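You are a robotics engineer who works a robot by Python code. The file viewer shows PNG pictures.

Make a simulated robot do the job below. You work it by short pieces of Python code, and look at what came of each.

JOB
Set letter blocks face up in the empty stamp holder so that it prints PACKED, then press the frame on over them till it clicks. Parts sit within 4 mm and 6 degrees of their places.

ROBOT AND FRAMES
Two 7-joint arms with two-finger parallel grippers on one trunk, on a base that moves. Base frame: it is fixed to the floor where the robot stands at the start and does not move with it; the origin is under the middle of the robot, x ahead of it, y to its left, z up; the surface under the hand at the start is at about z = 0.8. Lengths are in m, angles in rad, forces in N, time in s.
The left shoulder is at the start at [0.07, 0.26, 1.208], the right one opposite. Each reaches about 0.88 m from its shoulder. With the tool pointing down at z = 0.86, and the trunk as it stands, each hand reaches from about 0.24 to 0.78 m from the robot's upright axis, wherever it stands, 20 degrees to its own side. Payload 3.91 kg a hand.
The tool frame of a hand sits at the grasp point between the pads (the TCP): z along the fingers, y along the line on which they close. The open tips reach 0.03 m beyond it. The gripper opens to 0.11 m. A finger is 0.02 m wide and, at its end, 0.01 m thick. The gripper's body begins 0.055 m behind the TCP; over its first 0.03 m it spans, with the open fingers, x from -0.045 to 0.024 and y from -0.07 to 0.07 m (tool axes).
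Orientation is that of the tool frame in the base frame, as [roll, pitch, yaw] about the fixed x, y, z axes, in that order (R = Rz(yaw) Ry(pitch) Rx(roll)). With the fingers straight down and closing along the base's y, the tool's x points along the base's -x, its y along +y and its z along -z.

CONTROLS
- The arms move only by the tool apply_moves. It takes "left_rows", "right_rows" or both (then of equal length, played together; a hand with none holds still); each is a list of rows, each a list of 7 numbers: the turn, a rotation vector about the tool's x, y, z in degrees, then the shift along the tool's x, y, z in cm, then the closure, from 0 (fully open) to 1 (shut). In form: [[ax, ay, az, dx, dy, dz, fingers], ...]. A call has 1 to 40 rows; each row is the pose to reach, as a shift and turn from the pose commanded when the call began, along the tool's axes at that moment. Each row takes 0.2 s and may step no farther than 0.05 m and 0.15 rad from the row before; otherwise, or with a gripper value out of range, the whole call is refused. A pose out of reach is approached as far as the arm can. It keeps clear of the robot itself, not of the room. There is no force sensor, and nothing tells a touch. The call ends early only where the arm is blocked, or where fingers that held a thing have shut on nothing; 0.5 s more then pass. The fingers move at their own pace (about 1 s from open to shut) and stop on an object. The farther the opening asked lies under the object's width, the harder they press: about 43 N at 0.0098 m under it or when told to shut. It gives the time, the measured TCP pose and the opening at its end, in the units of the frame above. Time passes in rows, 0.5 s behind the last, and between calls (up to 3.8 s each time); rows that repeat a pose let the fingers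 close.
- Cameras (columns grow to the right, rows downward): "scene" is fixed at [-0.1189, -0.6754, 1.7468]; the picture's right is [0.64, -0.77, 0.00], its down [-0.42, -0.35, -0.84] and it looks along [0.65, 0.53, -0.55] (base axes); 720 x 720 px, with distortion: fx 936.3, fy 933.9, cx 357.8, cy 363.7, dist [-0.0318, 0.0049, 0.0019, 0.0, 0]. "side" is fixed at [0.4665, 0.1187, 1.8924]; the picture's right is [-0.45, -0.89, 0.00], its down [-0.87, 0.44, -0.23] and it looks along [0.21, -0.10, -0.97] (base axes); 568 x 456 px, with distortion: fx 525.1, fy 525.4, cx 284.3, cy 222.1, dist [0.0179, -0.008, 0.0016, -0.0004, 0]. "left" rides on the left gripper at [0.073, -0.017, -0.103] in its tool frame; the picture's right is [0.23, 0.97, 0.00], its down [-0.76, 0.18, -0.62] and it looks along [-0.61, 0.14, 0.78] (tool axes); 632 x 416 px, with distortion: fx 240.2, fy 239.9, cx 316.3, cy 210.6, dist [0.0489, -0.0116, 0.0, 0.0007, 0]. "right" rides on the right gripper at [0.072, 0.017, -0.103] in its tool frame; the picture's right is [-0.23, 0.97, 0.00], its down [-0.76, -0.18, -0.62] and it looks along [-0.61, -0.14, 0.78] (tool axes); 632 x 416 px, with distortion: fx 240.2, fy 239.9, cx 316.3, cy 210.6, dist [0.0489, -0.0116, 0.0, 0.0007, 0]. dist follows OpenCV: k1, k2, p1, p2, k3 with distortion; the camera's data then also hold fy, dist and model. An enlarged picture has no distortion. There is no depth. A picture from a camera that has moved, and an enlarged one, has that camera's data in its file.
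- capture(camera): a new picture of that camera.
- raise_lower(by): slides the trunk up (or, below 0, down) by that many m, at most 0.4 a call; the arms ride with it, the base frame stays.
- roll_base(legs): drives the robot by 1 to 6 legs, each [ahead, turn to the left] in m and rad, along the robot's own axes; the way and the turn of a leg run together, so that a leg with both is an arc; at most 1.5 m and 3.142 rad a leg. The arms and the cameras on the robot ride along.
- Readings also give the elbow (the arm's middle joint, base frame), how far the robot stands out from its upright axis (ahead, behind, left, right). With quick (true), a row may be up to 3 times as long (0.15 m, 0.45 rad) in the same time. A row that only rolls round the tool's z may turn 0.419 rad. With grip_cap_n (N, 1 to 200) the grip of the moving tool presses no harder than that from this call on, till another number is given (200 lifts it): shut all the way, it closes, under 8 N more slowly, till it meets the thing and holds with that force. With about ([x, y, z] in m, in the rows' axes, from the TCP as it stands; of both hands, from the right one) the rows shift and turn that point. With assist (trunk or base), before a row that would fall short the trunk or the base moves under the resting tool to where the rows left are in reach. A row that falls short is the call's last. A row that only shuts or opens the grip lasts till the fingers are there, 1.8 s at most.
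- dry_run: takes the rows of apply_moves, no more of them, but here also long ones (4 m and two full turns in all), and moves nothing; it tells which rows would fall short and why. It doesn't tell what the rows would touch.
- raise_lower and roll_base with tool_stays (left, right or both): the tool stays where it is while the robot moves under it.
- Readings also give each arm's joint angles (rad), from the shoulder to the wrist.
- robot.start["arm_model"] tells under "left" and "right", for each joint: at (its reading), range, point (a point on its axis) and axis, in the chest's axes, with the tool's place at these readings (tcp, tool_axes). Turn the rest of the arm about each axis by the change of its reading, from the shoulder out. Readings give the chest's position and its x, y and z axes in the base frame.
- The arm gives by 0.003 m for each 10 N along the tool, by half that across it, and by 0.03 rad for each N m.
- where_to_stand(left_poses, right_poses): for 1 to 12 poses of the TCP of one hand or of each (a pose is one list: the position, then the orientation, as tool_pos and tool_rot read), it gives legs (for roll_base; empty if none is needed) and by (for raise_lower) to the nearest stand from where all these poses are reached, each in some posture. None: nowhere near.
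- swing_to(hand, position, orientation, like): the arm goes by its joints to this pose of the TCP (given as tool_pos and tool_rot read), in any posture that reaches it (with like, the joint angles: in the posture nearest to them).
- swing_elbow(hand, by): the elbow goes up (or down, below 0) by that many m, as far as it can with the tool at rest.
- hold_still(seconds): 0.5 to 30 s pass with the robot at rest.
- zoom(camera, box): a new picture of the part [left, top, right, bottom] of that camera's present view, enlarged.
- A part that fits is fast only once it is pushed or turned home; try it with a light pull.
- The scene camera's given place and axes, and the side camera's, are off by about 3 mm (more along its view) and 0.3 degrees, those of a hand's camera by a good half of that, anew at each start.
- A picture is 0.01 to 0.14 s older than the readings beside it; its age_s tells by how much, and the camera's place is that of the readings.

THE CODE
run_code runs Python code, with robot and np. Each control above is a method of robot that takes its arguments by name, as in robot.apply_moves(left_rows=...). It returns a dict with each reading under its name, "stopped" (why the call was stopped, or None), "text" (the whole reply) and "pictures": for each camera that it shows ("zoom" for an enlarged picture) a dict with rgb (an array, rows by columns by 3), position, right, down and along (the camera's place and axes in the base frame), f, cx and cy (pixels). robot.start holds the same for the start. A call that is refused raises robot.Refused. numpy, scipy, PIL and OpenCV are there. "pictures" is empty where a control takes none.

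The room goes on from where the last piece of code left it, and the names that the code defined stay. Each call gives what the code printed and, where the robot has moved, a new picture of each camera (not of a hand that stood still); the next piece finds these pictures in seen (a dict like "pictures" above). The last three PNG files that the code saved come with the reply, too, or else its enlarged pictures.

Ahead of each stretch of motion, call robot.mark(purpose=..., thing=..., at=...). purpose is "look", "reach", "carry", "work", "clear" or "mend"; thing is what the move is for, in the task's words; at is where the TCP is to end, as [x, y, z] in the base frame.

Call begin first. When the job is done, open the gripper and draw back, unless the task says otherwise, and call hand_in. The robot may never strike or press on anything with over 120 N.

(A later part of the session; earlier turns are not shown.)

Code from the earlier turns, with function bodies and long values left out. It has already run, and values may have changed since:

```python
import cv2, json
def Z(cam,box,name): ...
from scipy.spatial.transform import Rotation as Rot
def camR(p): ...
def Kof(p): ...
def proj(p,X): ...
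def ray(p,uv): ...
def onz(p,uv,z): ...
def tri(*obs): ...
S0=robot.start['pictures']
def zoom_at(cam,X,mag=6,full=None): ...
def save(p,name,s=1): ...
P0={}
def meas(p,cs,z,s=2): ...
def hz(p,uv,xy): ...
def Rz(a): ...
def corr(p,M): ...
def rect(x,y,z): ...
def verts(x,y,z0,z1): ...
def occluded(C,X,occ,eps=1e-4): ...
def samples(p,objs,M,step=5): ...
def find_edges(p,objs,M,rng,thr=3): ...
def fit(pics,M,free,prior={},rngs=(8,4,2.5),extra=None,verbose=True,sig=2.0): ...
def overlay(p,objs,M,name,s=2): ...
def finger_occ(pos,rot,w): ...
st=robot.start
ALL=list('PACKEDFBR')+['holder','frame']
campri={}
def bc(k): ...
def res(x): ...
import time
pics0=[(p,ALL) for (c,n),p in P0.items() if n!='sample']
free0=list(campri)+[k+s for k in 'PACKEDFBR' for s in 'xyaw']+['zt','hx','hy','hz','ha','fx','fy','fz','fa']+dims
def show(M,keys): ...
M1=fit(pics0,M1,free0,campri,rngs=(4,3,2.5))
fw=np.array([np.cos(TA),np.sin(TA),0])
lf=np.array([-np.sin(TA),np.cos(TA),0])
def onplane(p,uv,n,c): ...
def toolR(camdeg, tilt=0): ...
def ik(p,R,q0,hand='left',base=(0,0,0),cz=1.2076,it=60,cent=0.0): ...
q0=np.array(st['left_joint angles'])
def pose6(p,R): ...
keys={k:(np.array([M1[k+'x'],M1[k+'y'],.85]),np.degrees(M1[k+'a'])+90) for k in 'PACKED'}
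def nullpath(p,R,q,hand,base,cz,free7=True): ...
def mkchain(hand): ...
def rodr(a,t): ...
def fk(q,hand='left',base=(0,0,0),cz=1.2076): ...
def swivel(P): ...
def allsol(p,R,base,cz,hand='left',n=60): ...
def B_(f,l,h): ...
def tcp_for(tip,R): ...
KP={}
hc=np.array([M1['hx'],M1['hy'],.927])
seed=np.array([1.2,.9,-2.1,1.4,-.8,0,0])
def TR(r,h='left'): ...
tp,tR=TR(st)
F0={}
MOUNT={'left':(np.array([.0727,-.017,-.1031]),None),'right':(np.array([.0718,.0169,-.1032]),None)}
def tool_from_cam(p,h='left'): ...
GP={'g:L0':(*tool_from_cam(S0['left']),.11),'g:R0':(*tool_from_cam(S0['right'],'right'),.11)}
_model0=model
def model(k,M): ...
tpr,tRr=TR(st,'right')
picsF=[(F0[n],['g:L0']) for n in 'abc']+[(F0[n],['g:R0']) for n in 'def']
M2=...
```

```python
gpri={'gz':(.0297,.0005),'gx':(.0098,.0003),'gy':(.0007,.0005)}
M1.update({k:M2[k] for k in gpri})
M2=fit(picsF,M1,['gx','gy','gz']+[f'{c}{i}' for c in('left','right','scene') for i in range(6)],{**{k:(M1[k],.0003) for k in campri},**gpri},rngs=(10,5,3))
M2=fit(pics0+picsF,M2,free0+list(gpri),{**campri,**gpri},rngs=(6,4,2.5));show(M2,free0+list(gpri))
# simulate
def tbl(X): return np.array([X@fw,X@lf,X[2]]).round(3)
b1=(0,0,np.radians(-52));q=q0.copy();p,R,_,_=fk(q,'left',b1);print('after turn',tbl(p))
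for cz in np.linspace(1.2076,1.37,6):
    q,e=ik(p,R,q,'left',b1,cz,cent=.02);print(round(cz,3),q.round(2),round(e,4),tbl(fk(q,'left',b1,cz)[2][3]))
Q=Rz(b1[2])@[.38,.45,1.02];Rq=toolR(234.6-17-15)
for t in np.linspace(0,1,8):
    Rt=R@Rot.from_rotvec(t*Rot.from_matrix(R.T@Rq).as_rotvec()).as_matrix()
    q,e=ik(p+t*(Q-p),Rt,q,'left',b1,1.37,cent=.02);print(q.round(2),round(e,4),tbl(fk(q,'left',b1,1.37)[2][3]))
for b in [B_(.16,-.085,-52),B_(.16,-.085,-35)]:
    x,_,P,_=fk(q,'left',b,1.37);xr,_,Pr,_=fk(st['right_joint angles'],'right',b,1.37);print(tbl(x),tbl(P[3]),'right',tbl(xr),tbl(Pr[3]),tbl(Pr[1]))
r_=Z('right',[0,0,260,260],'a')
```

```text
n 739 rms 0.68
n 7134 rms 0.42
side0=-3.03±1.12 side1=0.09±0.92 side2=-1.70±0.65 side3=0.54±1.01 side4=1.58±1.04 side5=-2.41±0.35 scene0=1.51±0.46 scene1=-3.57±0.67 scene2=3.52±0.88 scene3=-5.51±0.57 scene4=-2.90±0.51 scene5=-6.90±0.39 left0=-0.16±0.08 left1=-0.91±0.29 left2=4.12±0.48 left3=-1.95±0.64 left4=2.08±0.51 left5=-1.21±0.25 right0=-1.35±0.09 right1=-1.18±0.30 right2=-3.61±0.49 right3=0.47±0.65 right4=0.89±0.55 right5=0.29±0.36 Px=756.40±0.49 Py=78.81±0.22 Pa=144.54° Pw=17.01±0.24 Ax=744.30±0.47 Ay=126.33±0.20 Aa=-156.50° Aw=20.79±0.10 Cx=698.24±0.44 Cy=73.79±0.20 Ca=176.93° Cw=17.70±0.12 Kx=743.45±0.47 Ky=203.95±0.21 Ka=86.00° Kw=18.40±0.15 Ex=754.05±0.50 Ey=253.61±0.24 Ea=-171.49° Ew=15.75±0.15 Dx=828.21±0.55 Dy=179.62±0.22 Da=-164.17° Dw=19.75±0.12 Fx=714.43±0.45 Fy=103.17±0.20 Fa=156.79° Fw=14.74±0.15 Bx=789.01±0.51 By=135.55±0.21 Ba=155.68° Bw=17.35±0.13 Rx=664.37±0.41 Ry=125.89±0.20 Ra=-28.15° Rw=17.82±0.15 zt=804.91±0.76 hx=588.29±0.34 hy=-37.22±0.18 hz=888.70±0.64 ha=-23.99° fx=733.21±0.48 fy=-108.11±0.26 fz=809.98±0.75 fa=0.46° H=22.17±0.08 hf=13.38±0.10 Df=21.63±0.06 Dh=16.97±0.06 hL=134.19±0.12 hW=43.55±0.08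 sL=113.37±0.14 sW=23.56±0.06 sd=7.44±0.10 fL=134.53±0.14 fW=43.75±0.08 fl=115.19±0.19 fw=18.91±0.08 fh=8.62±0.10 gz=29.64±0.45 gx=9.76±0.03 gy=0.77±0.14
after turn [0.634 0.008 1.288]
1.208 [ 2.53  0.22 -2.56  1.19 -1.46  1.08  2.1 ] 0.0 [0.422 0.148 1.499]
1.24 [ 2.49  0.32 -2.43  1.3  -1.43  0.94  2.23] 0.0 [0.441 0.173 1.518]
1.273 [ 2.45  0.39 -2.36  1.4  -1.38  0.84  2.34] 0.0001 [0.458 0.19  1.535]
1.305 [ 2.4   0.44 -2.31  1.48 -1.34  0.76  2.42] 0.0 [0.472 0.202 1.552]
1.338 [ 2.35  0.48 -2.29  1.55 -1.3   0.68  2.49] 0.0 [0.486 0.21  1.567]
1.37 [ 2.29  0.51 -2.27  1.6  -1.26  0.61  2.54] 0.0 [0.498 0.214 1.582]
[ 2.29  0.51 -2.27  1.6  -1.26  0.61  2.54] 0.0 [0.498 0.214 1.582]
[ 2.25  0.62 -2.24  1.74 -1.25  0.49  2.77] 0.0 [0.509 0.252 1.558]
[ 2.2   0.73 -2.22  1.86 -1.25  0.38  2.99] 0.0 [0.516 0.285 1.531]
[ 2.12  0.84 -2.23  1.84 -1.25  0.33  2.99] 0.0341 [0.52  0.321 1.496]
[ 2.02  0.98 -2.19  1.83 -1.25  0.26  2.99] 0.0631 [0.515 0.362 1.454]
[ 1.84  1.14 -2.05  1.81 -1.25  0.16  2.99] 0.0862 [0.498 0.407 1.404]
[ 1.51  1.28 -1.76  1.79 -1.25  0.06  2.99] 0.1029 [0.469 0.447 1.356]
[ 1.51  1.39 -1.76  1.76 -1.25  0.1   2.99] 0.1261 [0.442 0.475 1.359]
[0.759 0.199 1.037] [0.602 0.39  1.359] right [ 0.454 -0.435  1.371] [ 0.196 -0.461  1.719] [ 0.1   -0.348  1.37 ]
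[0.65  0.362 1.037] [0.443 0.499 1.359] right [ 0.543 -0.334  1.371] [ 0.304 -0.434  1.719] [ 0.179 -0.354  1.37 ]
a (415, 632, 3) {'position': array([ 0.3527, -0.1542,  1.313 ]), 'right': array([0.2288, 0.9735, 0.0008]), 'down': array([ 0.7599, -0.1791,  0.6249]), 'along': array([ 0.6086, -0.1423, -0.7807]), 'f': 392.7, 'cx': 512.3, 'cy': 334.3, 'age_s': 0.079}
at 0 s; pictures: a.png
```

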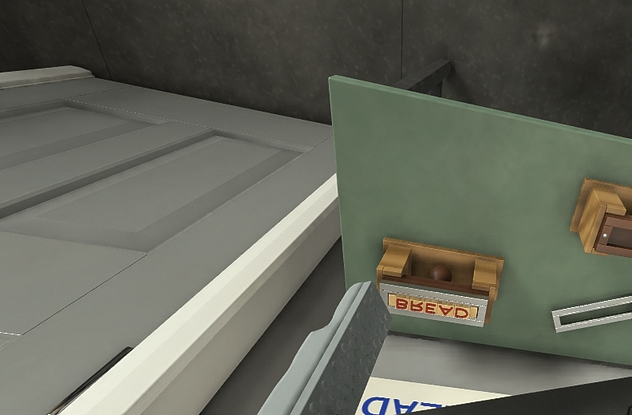

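```python
from scipy.interpolate import BSpline
M=M2
class S: pass
G=S(); G.log=[]
def upd(r,quiet=False):
    G.r=r
    full=r['pictures'].get('left') or robot.capture(camera='left')['pictures']['left']; full['cam']='left'; G.full=full
    pc,Rc=tool_from_cam(full); pt,Rt=TR(r); G.pc,G.Rc,G.pt,G.Rt=pc,Rc,pt,Rt
    G.p,G.R=pc,Rc; G.w=r['left_gripper_width']; G.q=np.array(r['left_joint angles'])
    x,Rx,_,_=fk(G.q,'left',(0,0,0),0.);CA=np.array(r['chest axes']).T;G.pk=CA@x+r['chest position']
    G.log.append((pc,Rc,pt,Rt,G.pk))
    if not quiet: print('t',r['t'],'stopped',r['stopped'],'p',pc,'read-cam',((pt-pc)*1e3).round(1),'fk-cam',((G.pk-pc)*1e3).round(1),'cam',round(np.degrees(np.arctan2(Rc[1,0],Rc[0,0])),2),'z',Rc[:,2],'w',G.w,'\n  q',G.q.round(2),'elbow',tbl(np.array(r['left_elbow'])),'chest',r['chest position'],r['robot x, y, heading'])
    return r
def cl(w): return float(np.clip(1-w/.11,0,1))
def camdeg(R): return np.degrees(np.arctan2(R[0,1],-R[1,1]))
def mkrows(ctrl,v=.04,wv=.14,grip=None,ramp=3,deg=3):
    # ctrl: control points (pos, turn of heading from now [deg], tilt [deg], opening); start is the present pose
    a0=camdeg(G.R); t0_=np.degrees(np.arcsin(-G.R[2,0]))
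    C=np.array([[*G.p,0,t0_,G.wc]]+[[*c[0],c[1],c[2],c[3]] for c in ctrl],float)
    k=min(deg,len(C)-1);kn=np.r_[np.zeros(k),np.linspace(0,1,len(C)-k+1),np.ones(k)];sp=BSpline(kn,C,k)
    s=np.linspace(0,1,600);X=sp(s);d=np.diff(X,axis=0)
    L=np.r_[0,np.cumsum(((np.linalg.norm(d[:,:3],axis=1)/v)**4+(np.radians(np.hypot(d[:,3],d[:,4]))/wv)**4)**.25+1e-9)]
    for n in range(1,200):
        sp_=np.minimum(1,np.minimum((np.arange(n)+.7)/ramp,(np.arange(n)[::-1]+.5)/ramp))
        if sp_.sum()>=L[-1]:break
    f=np.cumsum(sp_)/sp_.sum();Y=sp(np.interp(f*L[-1],L,s));rows=[]
    e0=Rot.from_matrix(toolR(a0,t0_).T@G.R).as_rotvec()
    for y,ff in zip(Y,f):
        R=toolR(a0+y[3],y[4])@Rot.from_rotvec(e0*(1-ff)).as_matrix()
        rows.append([*map(float,np.degrees(Rot.from_matrix(G.R.T@R).as_rotvec())),*map(float,(y[:3]-G.p)@G.R*100),cl(y[5])])
    mkrows.Y=Y;mkrows.a0=a0
    return rows
def go(rows,**kw):
    d=robot.dry_run(left_rows=rows)
    if 'would fall short' in d['text']: raise RuntimeError(d['text'])
    r=robot.apply_moves(left_rows=rows,**kw);G.wc=(1-rows[-1][6])*.11;return upd(r)
G.wc=.11
print(toolR(0,10))
robot.mark(purpose='reach',thing='letter block P',at=[M['Px'],M['Py'],.85])
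upd(robot.roll_base(legs=[[0,float(np.radians(-52))]]))
upd(robot.raise_lower(by=.165,tool_stays='left'))
```

```text
[[ 0.9848  0.     -0.1736]
 [ 0.     -1.      0.    ]
 [-0.1736  0.     -0.9848]]
t 3.0 stopped None p [ 0.5809 -0.2574  1.2888] read-cam [-0.3  0.6 -1.1] fk-cam [-1.5  2.1 -0.9] cam 127.43 z [-0.0002 -0.0018 -1.    ] w 0.1101 
  q [ 2.53  0.22 -2.56  1.19 -1.46  1.08  2.1 ] elbow [0.424 0.144 1.499] chest [0.0002, 0.0012, 1.2076] [-0.0003, 0.0013, -0.915]
t 6.0 stopped None p [ 0.5806 -0.2566  1.2875] read-cam [-1.2  0.1  0.8] fk-cam [-0.2  1.4  0.2] cam 127.43 z [-0.0003 -0.0001 -1.    ] w 0.1101 
  q [ 2.3   0.5  -2.3   1.61 -1.22  0.61  2.56] elbow [0.498 0.209 1.59 ] chest [0.001, 0.0006, 1.374] [-0.0003, 0.0013, -0.915]
at 6 s; pictures: scene, right, left, side
```

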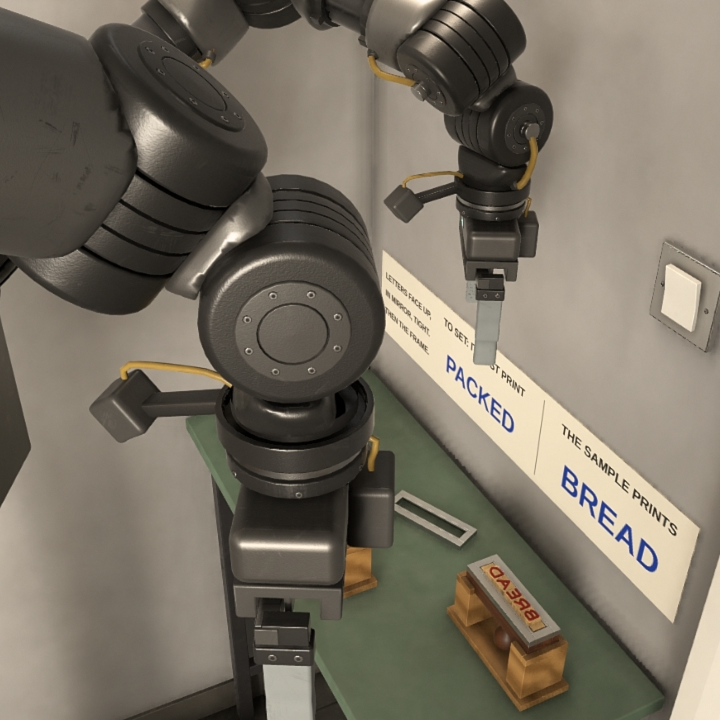

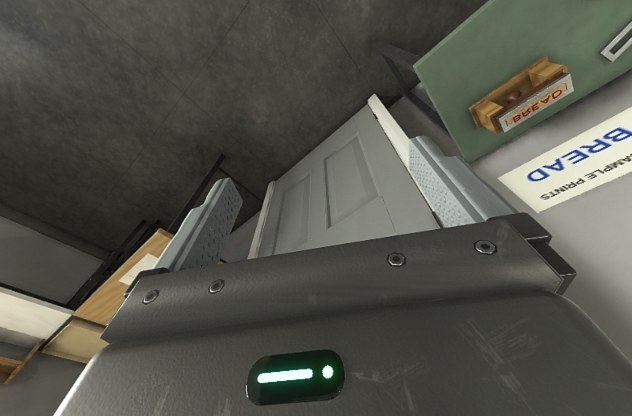

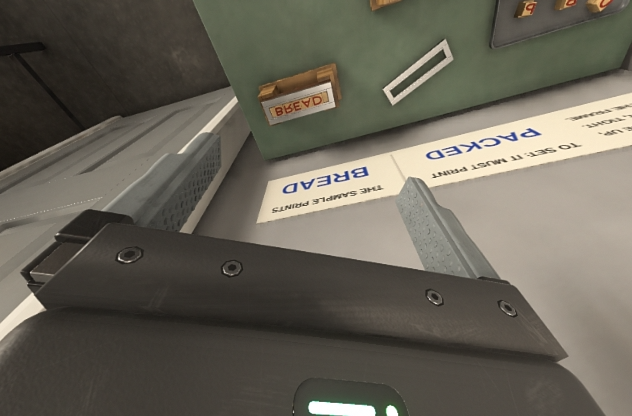

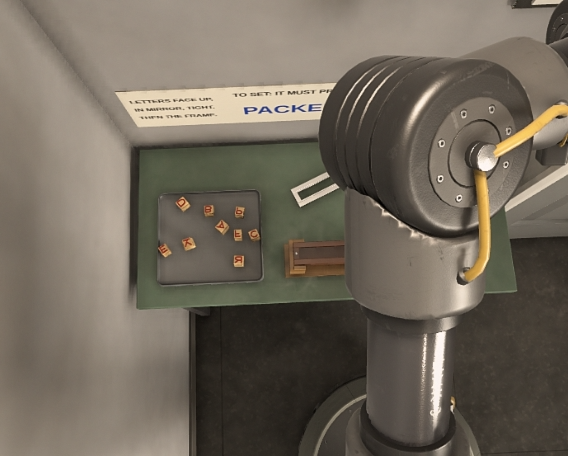

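```python
Q=Rz(-.915)@[.36,.42,1.02]
rows=mkrows([(Q,-75,0,.032)],v=.045);print(len(rows))
go(rows)
d=np.array([np.cos(-.915),np.sin(-.915),0])*.18
print('after drive',tbl(G.p+d),tbl(np.array(G.r['left_elbow'])+d))
print('after turn back',tbl(Rz(.3)@G.p+d),tbl(Rz(.3)@np.array(G.r['left_elbow'])+d))
```

```text
14
t 9.0 stopped None p [ 0.5506 -0.0291  1.0196] read-cam [ 0.3 -0.1 -0.3] fk-cam [0.4 0.2 0.6] cam 52.49 z [-0.0027 -0.0043 -1.    ] w 0.0332 
  q [ 1.75  1.16 -2.2   2.2  -1.14 -0.21  1.23] elbow [0.497 0.412 1.388] chest [0.0005, 0.0006, 1.3731] [-0.0003, 0.0013, -0.915]
after drive [0.673 0.113 1.02 ] [0.655 0.326 1.388]
after turn back [0.591 0.256 1.02 ] [0.511 0.455 1.388]
at 9 s; pictures: scene, left, side
```

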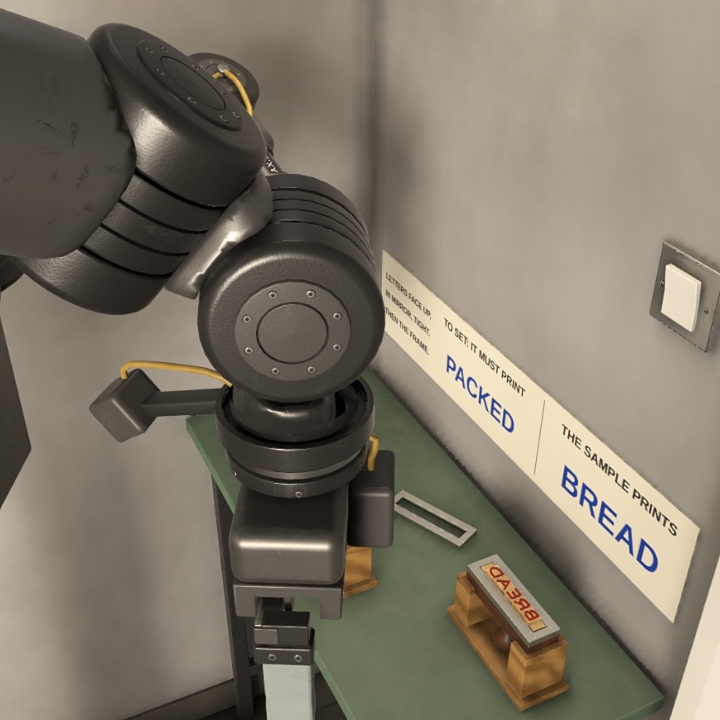

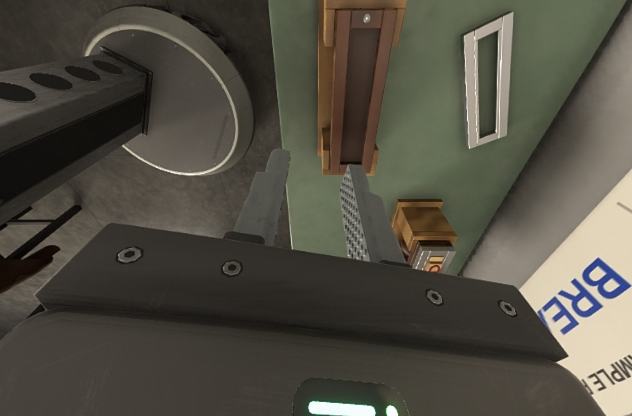

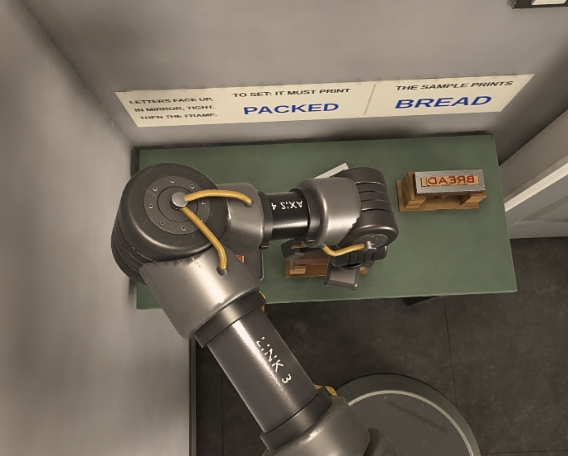

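```python
SH={}
def shot(name,targets,objs,cam='left'):
    GP['g:'+name]=(G.pc.copy(),G.Rc.copy(),G.w);out=[]
    full=G.full if cam=='left' else robot.capture(camera=cam)['pictures'][cam]
    for X,mag in targets:
        p=zoom_at(cam,X,mag,full)
        o,R,E,B=model('g:'+name,M);B=B.copy();B[:,0]-=.0008;B[:,1]+=.0008;p['occ']=[(o,R,B)]
        if cam in('left','right'): p['shot']=name+cam[0]
        out.append((p,objs))
    SH.setdefault(name,[]).extend(out);return out
def shotpri(name,cam='l'): return {f'{name}{cam}_{i}':(0,.0006 if i<3 else .0012) for i in range(6)}
def pos(k,dz=.011): return np.array([M[k+'x'],M[k+'y'],M.get(k+'z',M['zt'])+dz])
def hpt(a,b=0,z=0): return np.array([M['hx'],M['hy'],M['hz']])+Rz(M['ha'])@[b,a,z]
def fpt(a=0): return np.array([M['fx'],M['fy'],M['fz']])+Rz(M['fa'])@[0,a,0]
s1=shot('s1',[(hpt(.04),4),(hpt(-.035),4),(fpt(),2.6)],ALL)
upd(robot.roll_base(legs=[[.115,0],[.068,.31]]))
s2=shot('s2',[(hpt(.04),4),(hpt(-.035),4),(fpt(),2.6),(pos('C'),3)],ALL)
save(np.vstack([np.hstack([overlay(p,o,M,None,1) for p,o in s[:2]]) for s in(s1,s2)]),'a')
```

```text
t 11.9 stopped None p [0.6511 0.0019 1.0209] read-cam [ 0.5  1.3 -1.3] fk-cam [-0.  -0.3  0.6] cam 70.14 z [-0.0004 -0.0035 -1.    ] w 0.0332 
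  q [ 1.75  1.16 -2.2   2.2  -1.14 -0.21  1.24] elbow [0.513 0.464 1.384] chest [0.1173, -0.1376, 1.3732] [0.1204, -0.135, -0.609]
at 12 s; pictures: scene, right, left, side, a.png
```

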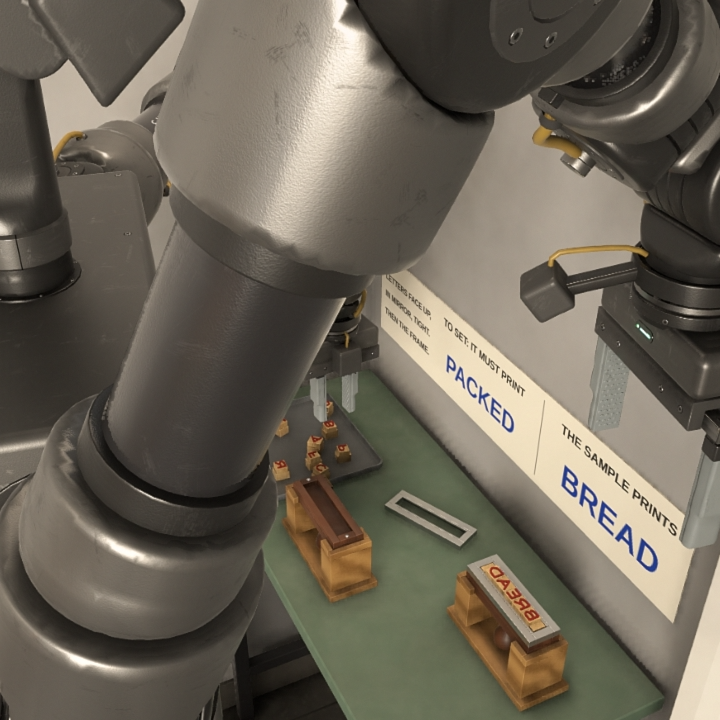

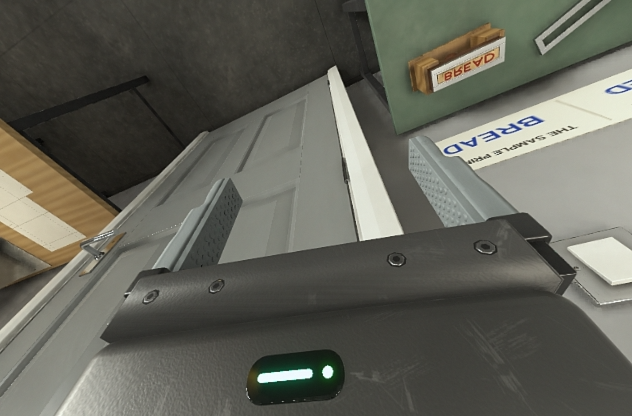

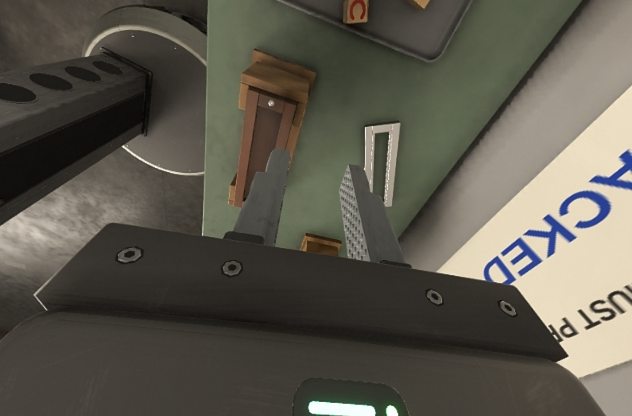

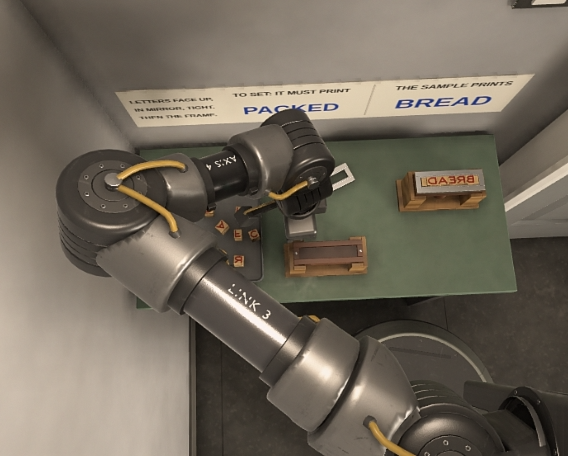

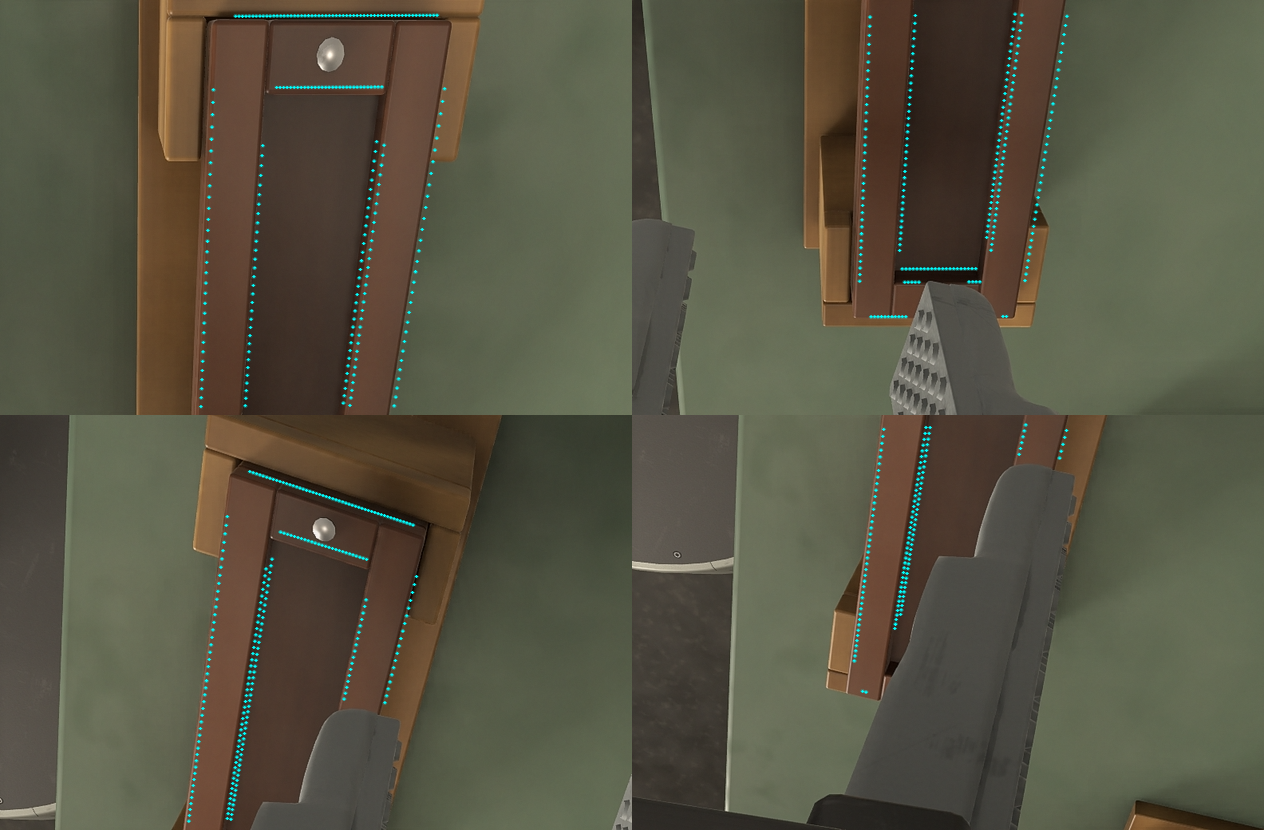

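```python
def absrow(p,R,w=.03): return [*map(float,np.degrees(Rot.from_matrix(G.R.T@R).as_rotvec())),*map(float,(p-G.p)@G.R*100),cl(w)]
def up(z): return np.array([0,0,z])
for k,a,b in [('P',54.5,-114),('A',-66.5,66),('C',87,-114),('K',-4,-114),('E',-81.5,66),('D',-74,66)]:
    t=10 if k=='E' else 0
    mid=(pos(k,.16)+hpt(0,0,.08))/2
    rr=[absrow(pos(k,.1),toolR((a+70)/2)),absrow(pos(k,.044),toolR(a,t)),absrow(pos(k,.09),toolR(a,t)),absrow(mid,toolR((a+b)/2,t)),absrow(hpt(.05,0,.08),toolR(b,t)),absrow(hpt(-.05,0,.036),toolR(b,t))]
    print(k,robot.dry_run(left_rows=rr)['text'])
robot.mark(purpose='reach',thing='letter block P',at=list(pos('P',.044)))
da=np.degrees(M['Pa'])-90-camdeg(G.R)
rows=mkrows([(pos('P',.13),da,0,.031),(pos('P',.066),da,0,.031)]);print(len(rows))
go(rows)
def tip(dz=0): return G.p+G.R@[0,0,.0297+dz]
s3=shot('s3',[(pos('P',.02),5),(pos('A'),4),(pos('C'),4)],ALL)+shot('s3',[(tip(),6)],['g:s3'],'scene')
save(np.vstack([overlay(p,o,M,None,1) for p,o in s3[:3]]),'a');overlay(s3[3][0],ALL+['g:s3'],M,'b',1.5);
```

```text
P left hand would fall short: row 5, 6 (row 5: joint 7 at its end (1 is at the shoulder); short by 0.017 m and 1.257 rad; another posture of the arm reaches the last pose; with assist the robot looks for a place from which the rows are in reach)
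A every row is in reach
C left hand would fall short: row 5, 6 (row 5: joint 7 at its end (1 is at the shoulder); short by 0.01 m and 1.257 rad; another posture of the arm reaches the last pose; with assist the robot looks for a place from which the rows are in reach)
K left hand would fall short: row 5, 6 (row 5: joint 7 at its end (1 is at the shoulder); short by 0.022 m and 1.204 rad; another posture of the arm reaches the last pose; with assist the robot looks for a place from which the rows are in reach)
E every row is in reach
D every row is in reach
8
t 13.9 stopped None p [0.7563 0.0797 0.87  ] read-cam [ 1.  -0.3 -1. ] fk-cam [ 1.8  0.6 -0.3] cam 54.65 z [-0.0027  0.0018 -1.    ] w 0.0332 
  q [ 1.3   1.12 -2.13  1.5  -0.77 -0.06  0.38] elbow [0.516 0.457 1.309] chest [0.1185, -0.1364, 1.3726] [0.1204, -0.135, -0.609]
at 14 s; pictures: scene, left, side, a.png, b.png
```

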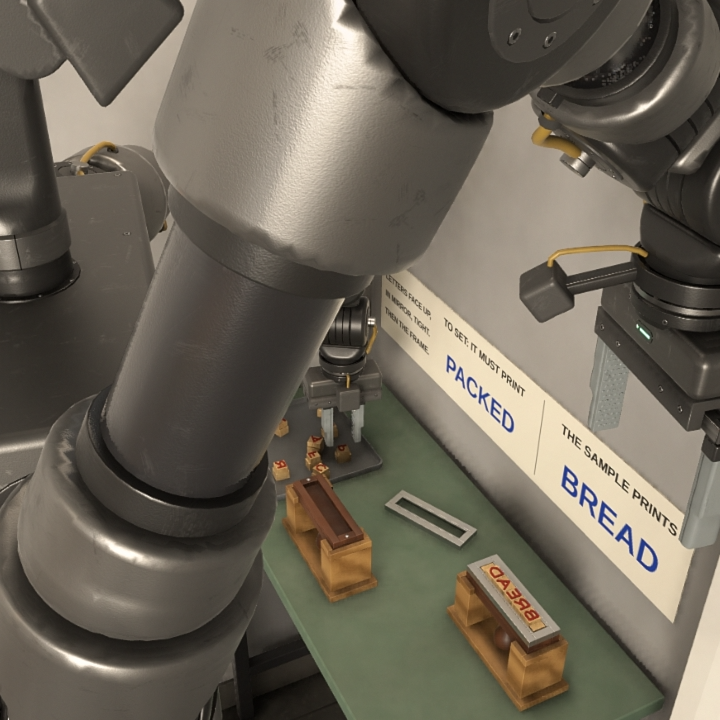

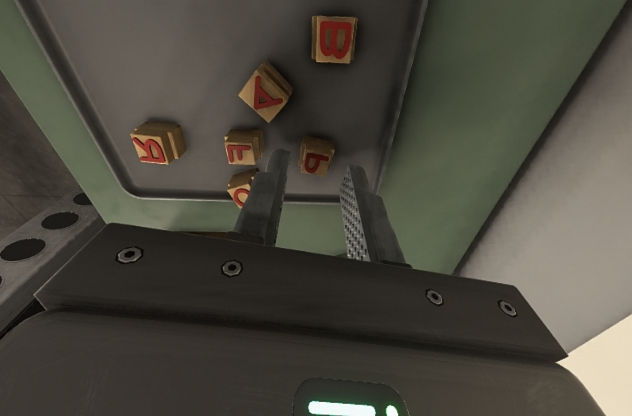

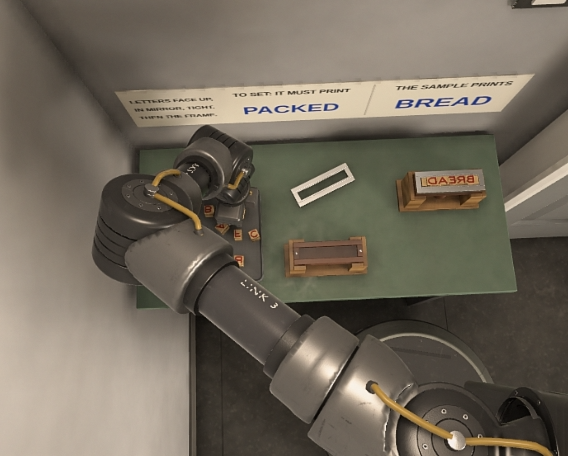

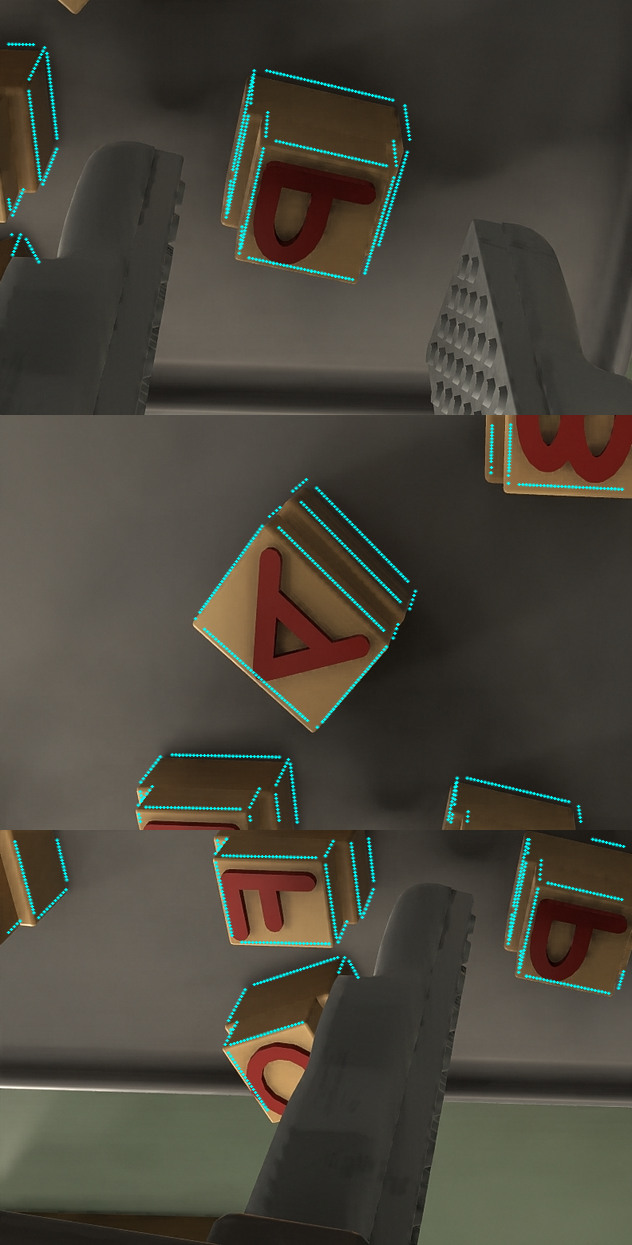

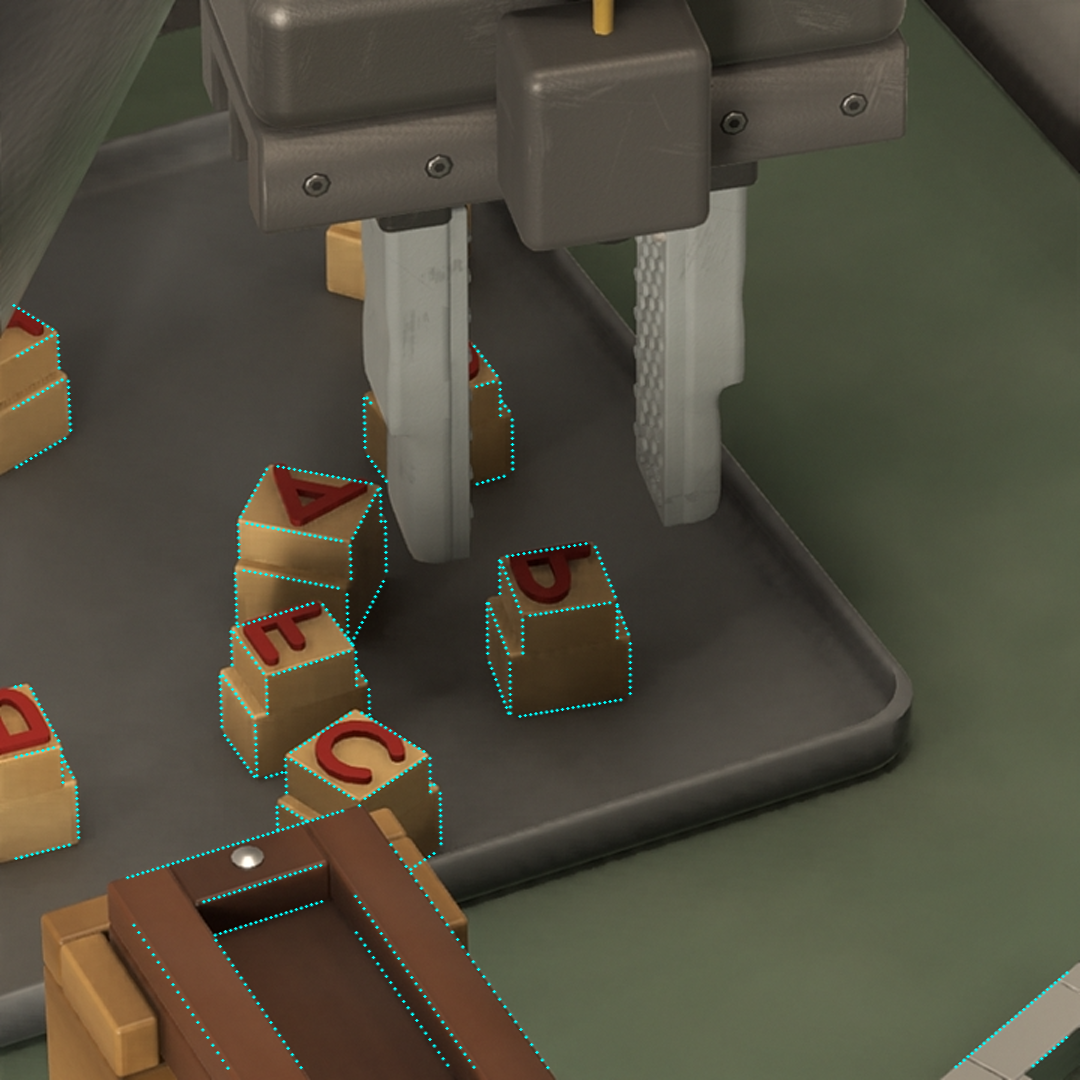

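```python
def toolpose(name,M):
    o,R,w=GP['g:'+name];h='right' if name=='R0' else 'left';mp,mR=MOUNT[h]
    d=np.array([M.get(f'{name}{h[0]}_{i}',0.) for i in range(6)]);Rc=R@mR;pc=o+R@mp+Rc@d[:3]
    R2=Rc@Rot.from_rotvec(d[3:]).as_matrix()@mR.T;return pc-R2@mp,R2
_model1=model
def model(k,M):
    o,R,E,B=_model1(k,M)
    if k.startswith('g:'): o,R=toolpose(k[2:],M)
    return o,R,E,B
def shot(name,targets,objs,cam='left'):
    GP['g:'+name]=(G.pc.copy(),G.Rc.copy(),G.w);out=[]
    full=G.full if cam=='left' else S0[cam]
    for X,mag in targets:
        p=zoom_at(cam,X,mag,full)
        if 'g:'+name not in objs:
            o,R,E,B=model('g:'+name,M);B=B.copy();B[:,0]-=.0008;B[:,1]+=.0008;p['occ']=[(o,R,B)]
        if cam in('left','right'): p['shot']=name+cam[0]
        out.append((p,objs))
    SH.setdefault(name,[]).extend(out);return out
for p in list(P0.values())+list(F0.values()):
    if p['cam']=='left':p['shot']='L0l'
    if p['cam']=='right':p['shot']='R0r'
for p,o in s3: p.pop('occ',None)
s3=[(p,ALL+['g:s3']) for p,o in s3[:3]]+[(s3[3][0],['P','g:s3'])]
M3=dict(M)
for n,s in(('s1',s1),('s2',s2),('s3',s3)):
    pr=shotpri(n);pr={k:(0,v[1]*2) for k,v in pr.items()};M3=fit([(p,[k for k in o if k[:2]!='g:']) for p,o in s],M3,list(pr)[:3],pr,rngs=(12,8,4));show(M3,list(pr)[:3])
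pri={**campri,**gpri,**shotpri('L0'),**shotpri('R0','r'),**shotpri('s1'),**shotpri('s2'),**shotpri('s3'),'g:s3_w':(0,.0002)}
t0=time.time();picsG=pics0+picsF+s1+s2+s3;freeG=list(dict.fromkeys(free0+list(pri)))
M3=fit(picsG,M3,freeG,pri,rngs=(5,3));show(M3,freeG);print(time.time()-t0)
save(np.vstack([np.hstack([overlay(p,o,M3,None,1) for p,o in s[:2]]) for s in(s1,s3)]),'a');overlay(*s3[3],M3,'b',1.5)
k,a,b='P',54.5,-114
print(robot.dry_run(left_rows=[absrow(pos(k,.044),toolR(a)),absrow(pos(k,.09),toolR(a)),absrow((pos(k,.16)+hpt(0,0,.08))/2,toolR((a+b)/2)),absrow(hpt(.05,0,.08),toolR(b)),absrow(hpt(-.05,0,.036),toolR(b))])['text'])
```

```text
n 923 rms 0.97
s1l_0=0.71±0.04 s1l_1=-0.09±0.09 s1l_2=-1.88±0.12
n 802 rms 0.89
s2l_0=1.58±0.04 s2l_1=-1.73±0.08 s2l_2=-0.61±0.15
n 1139 rms 0.92
s3l_0=0.79±0.02 s3l_1=-0.29±0.03 s3l_2=-1.26±0.08
n 10385 rms 0.53
side0=-2.40±1.08 side1=-0.60±0.89 side2=-1.48±1.01 side3=-0.65±0.85 side4=2.14±1.00 side5=-0.22±0.65 scene0=-0.28±0.76 scene1=-2.85±0.77 scene2=2.37±1.29 scene3=-5.81±0.52 scene4=-1.33±0.60 scene5=-4.96±0.51 left0=-0.21±0.08 left1=-0.91±0.29 left2=4.28±0.40 left3=-1.67±0.69 left4=2.35±0.51 left5=-0.99±0.39 right0=-1.19±0.15 right1=-1.14±0.31 right2=-3.49±0.40 right3=0.73±0.92 right4=-0.10±0.91 right5=1.34±0.53 Px=755.51±0.37 Py=77.80±0.33 Pa=144.72° Pw=16.85±0.07 Ax=743.62±0.36 Ay=125.37±0.34 Aa=-156.80° Aw=20.90±0.06 Cx=697.39±0.34 Cy=72.86±0.32 Ca=176.78° Cw=17.69±0.10 Kx=742.85±0.38 Ky=202.97±0.37 Ka=85.84° Kw=18.43±0.15 Ex=753.58±0.40 Ey=252.58±0.40 Ea=-171.55° Ew=15.76±0.14 Dx=827.59±0.44 Dy=178.43±0.38 Da=-164.27° Dw=19.75±0.12 Fx=713.60±0.35 Fy=102.27±0.33 Fa=156.02° Fw=14.78±0.07 Bx=788.27±0.39 By=134.46±0.35 Ba=155.61° Bw=17.34±0.11 Rx=663.64±0.33 Ry=125.04±0.33 Ra=-28.37° Rw=17.91±0.14 zt=804.52±0.65 hx=587.15±0.30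 hy=-37.89±0.31 hz=888.31±0.58 ha=-24.13° fx=731.92±0.38 fy=-109.09±0.36 fz=809.40±0.64 fa=0.30° H=22.11±0.07 hf=13.32±0.08 Df=21.82±0.04 Dh=16.96±0.04 hL=134.03±0.16 hW=43.53±0.07 sL=113.42±0.15 sW=23.71±0.05 sd=7.54±0.09 fL=134.57±0.16 fW=43.77±0.08 fl=115.19±0.19 fw=18.88±0.07 fh=8.64±0.09 gz=29.61±0.45 gx=9.76±0.02 gy=0.72±0.08 L0l_0=-0.72±0.42 L0l_1=-0.25±0.38 L0l_2=-0.28±0.38 L0l_3=0.23±0.77 L0l_4=-0.92±0.64 L0l_5=1.94±0.58 R0r_0=-0.42±0.41 R0r_1=-1.01±0.34 R0r_2=-0.20±0.36 R0r_3=0.28±0.88 R0r_4=-0.39±0.89 R0r_5=-0.03±0.72 s1l_0=0.02±0.30 s1l_1=0.26±0.35 s1l_2=-0.53±0.34 s1l_3=-0.34±0.94 s1l_4=0.65±0.76 s1l_5=-1.05±0.73 s2l_0=0.46±0.35 s2l_1=-1.23±0.34 s2l_2=0.10±0.33 s2l_3=0.07±0.90 s2l_4=0.44±0.86 s2l_5=-1.64±0.79 s3l_0=0.37±0.38 s3l_1=0.39±0.39 s3l_2=-0.26±0.33 s3l_3=-0.17±1.01 s3l_4=0.09±0.84 s3l_5=0.58±0.80 g:s3_w=-0.19±0.12
25.427374362945557
every row is in reach
at 14 s; pictures: scene, side, a.png, b.png
```

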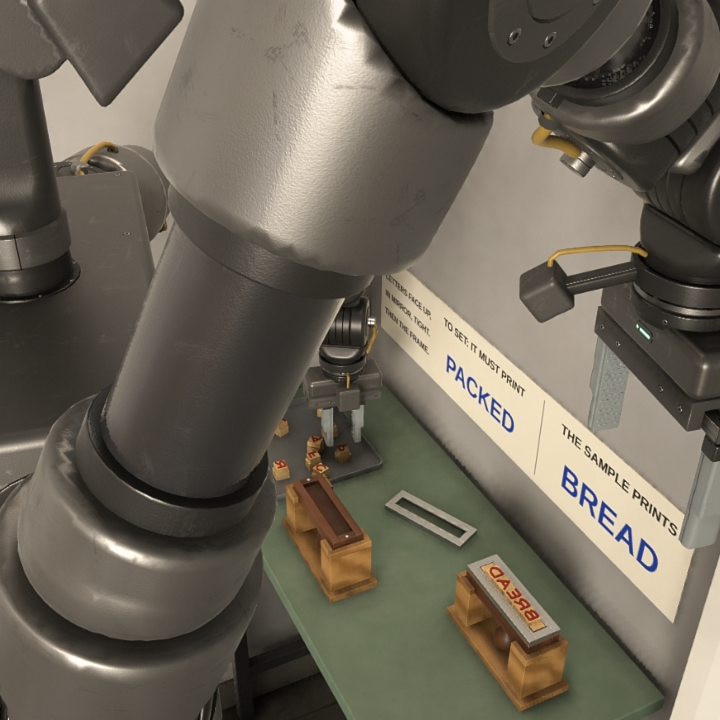

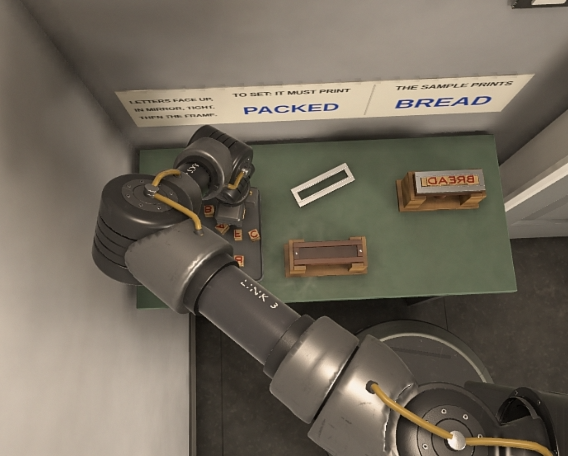

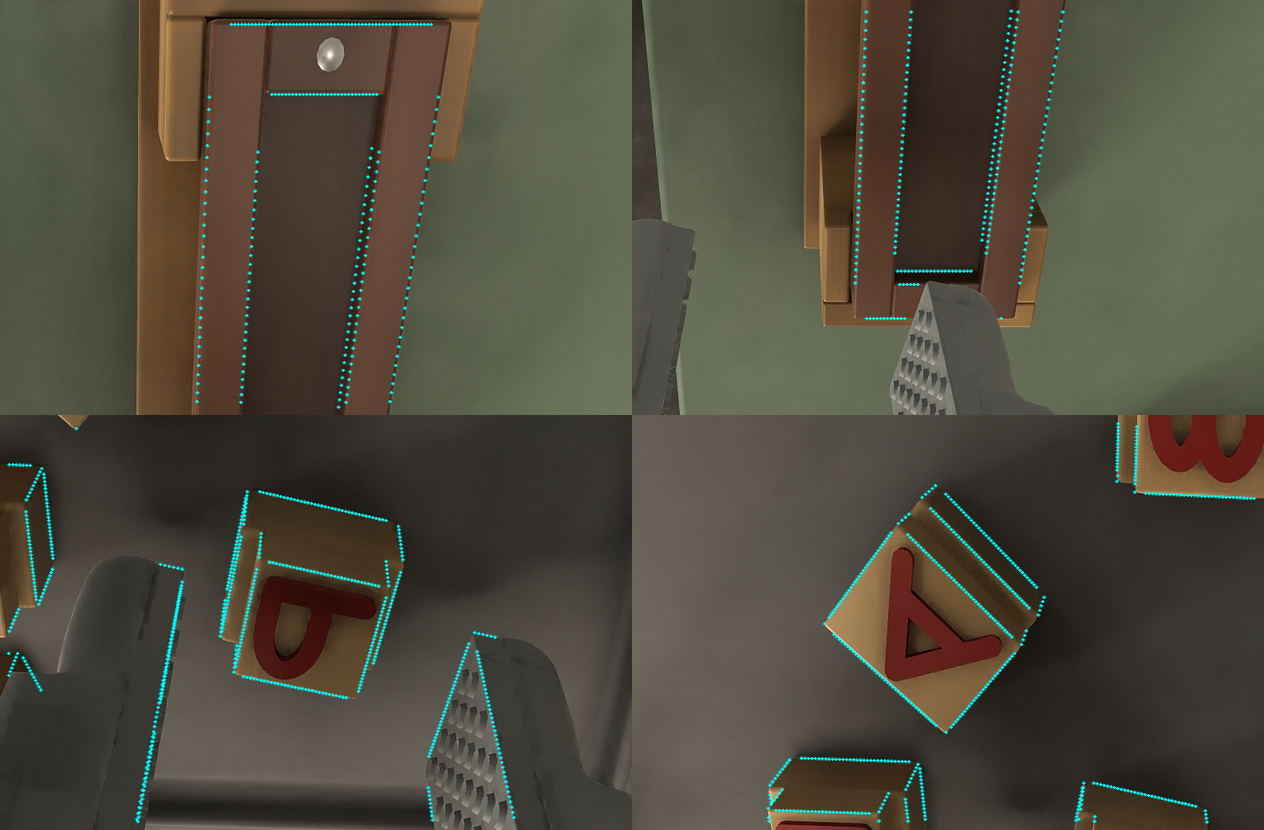

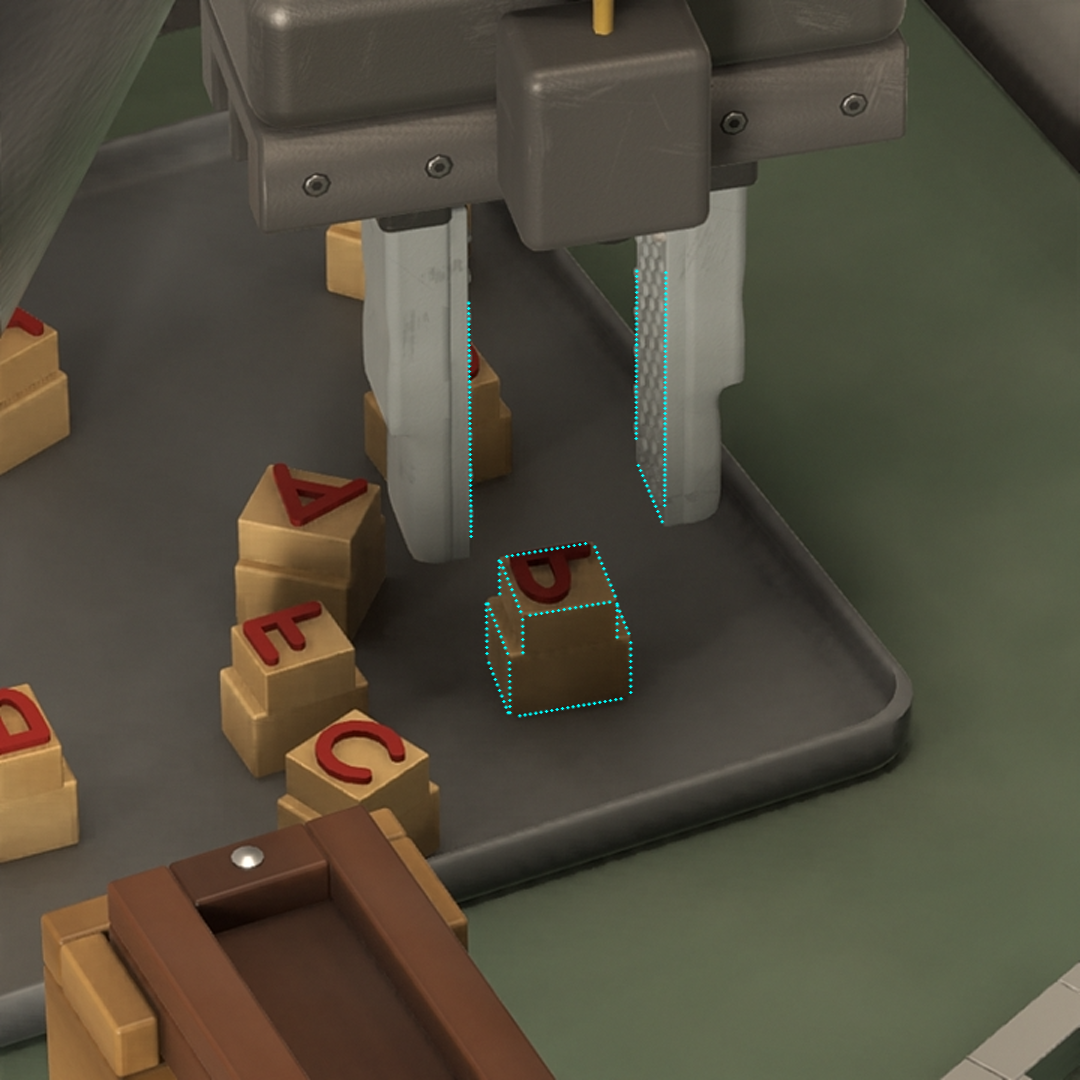

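```python
M=M3
def settrue(name): G.p,G.R=toolpose(name,M)
def frow(p,w,R=None):
    rv=np.zeros(3) if R is None else np.degrees(Rot.from_matrix(G.R.T@R).as_rotvec())
    return [*map(float,rv),*map(float,(np.asarray(p)-G.p)@G.R*100),cl(w)]
def pick(k,off=0.,ztip=.0145,cap=20,R=None):
    # off: finger centre shifted toward the block's left (the free side of the row)
    tgt=pos(k,ztip)+Rz(M[k+'a'])@[0,off,0]; R=G.R if R is None else R
    p=tgt-R@[0,0,.0297]; d=p-G.p; print('pick shift mm',d*1e3)
    rows=[frow(G.p+d*[.7,.7,.25],G.wc,R),frow(G.p+d*[1,1,.65],G.wc,R),frow(G.p+d*[1,1,.92],G.wc,R),frow(p,G.wc,R),frow(p,0,R)]
    go(rows,grip_cap_n=cap);G.goal=p;print('goal',p,'err',((G.p-p)*1e3).round(1))
settrue('s3');pick('P')
s4=shot('s4',[(tip(),5),(pos('A'),3)],ALL+['g:s4'])+shot('s4',[(tip(),6)],['P','g:s4'],'scene')
overlay(*s4[0],M,'a');overlay(*s4[2],M,'b',1.5);
```

```text
pick shift mm [ -1.0375  -1.6064 -21.6813]
t 16.5 stopped None p [0.7553 0.0781 0.8486] read-cam [-0.3  0.9 -0.6] fk-cam [ 1.   2.  -0.9] cam 54.73 z [-0.0021  0.0006 -1.    ] w 0.0209 
  q [ 1.24  1.08 -2.13  1.44 -0.72 -0.06  0.37] elbow [0.523 0.448 1.291] chest [0.1186, -0.1362, 1.3726] [0.1204, -0.135, -0.609]
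goal [0.7556 0.0778 0.8487] err [-0.3  0.3 -0.1]
at 17 s; pictures: scene, left, side, a.png, b.png
```

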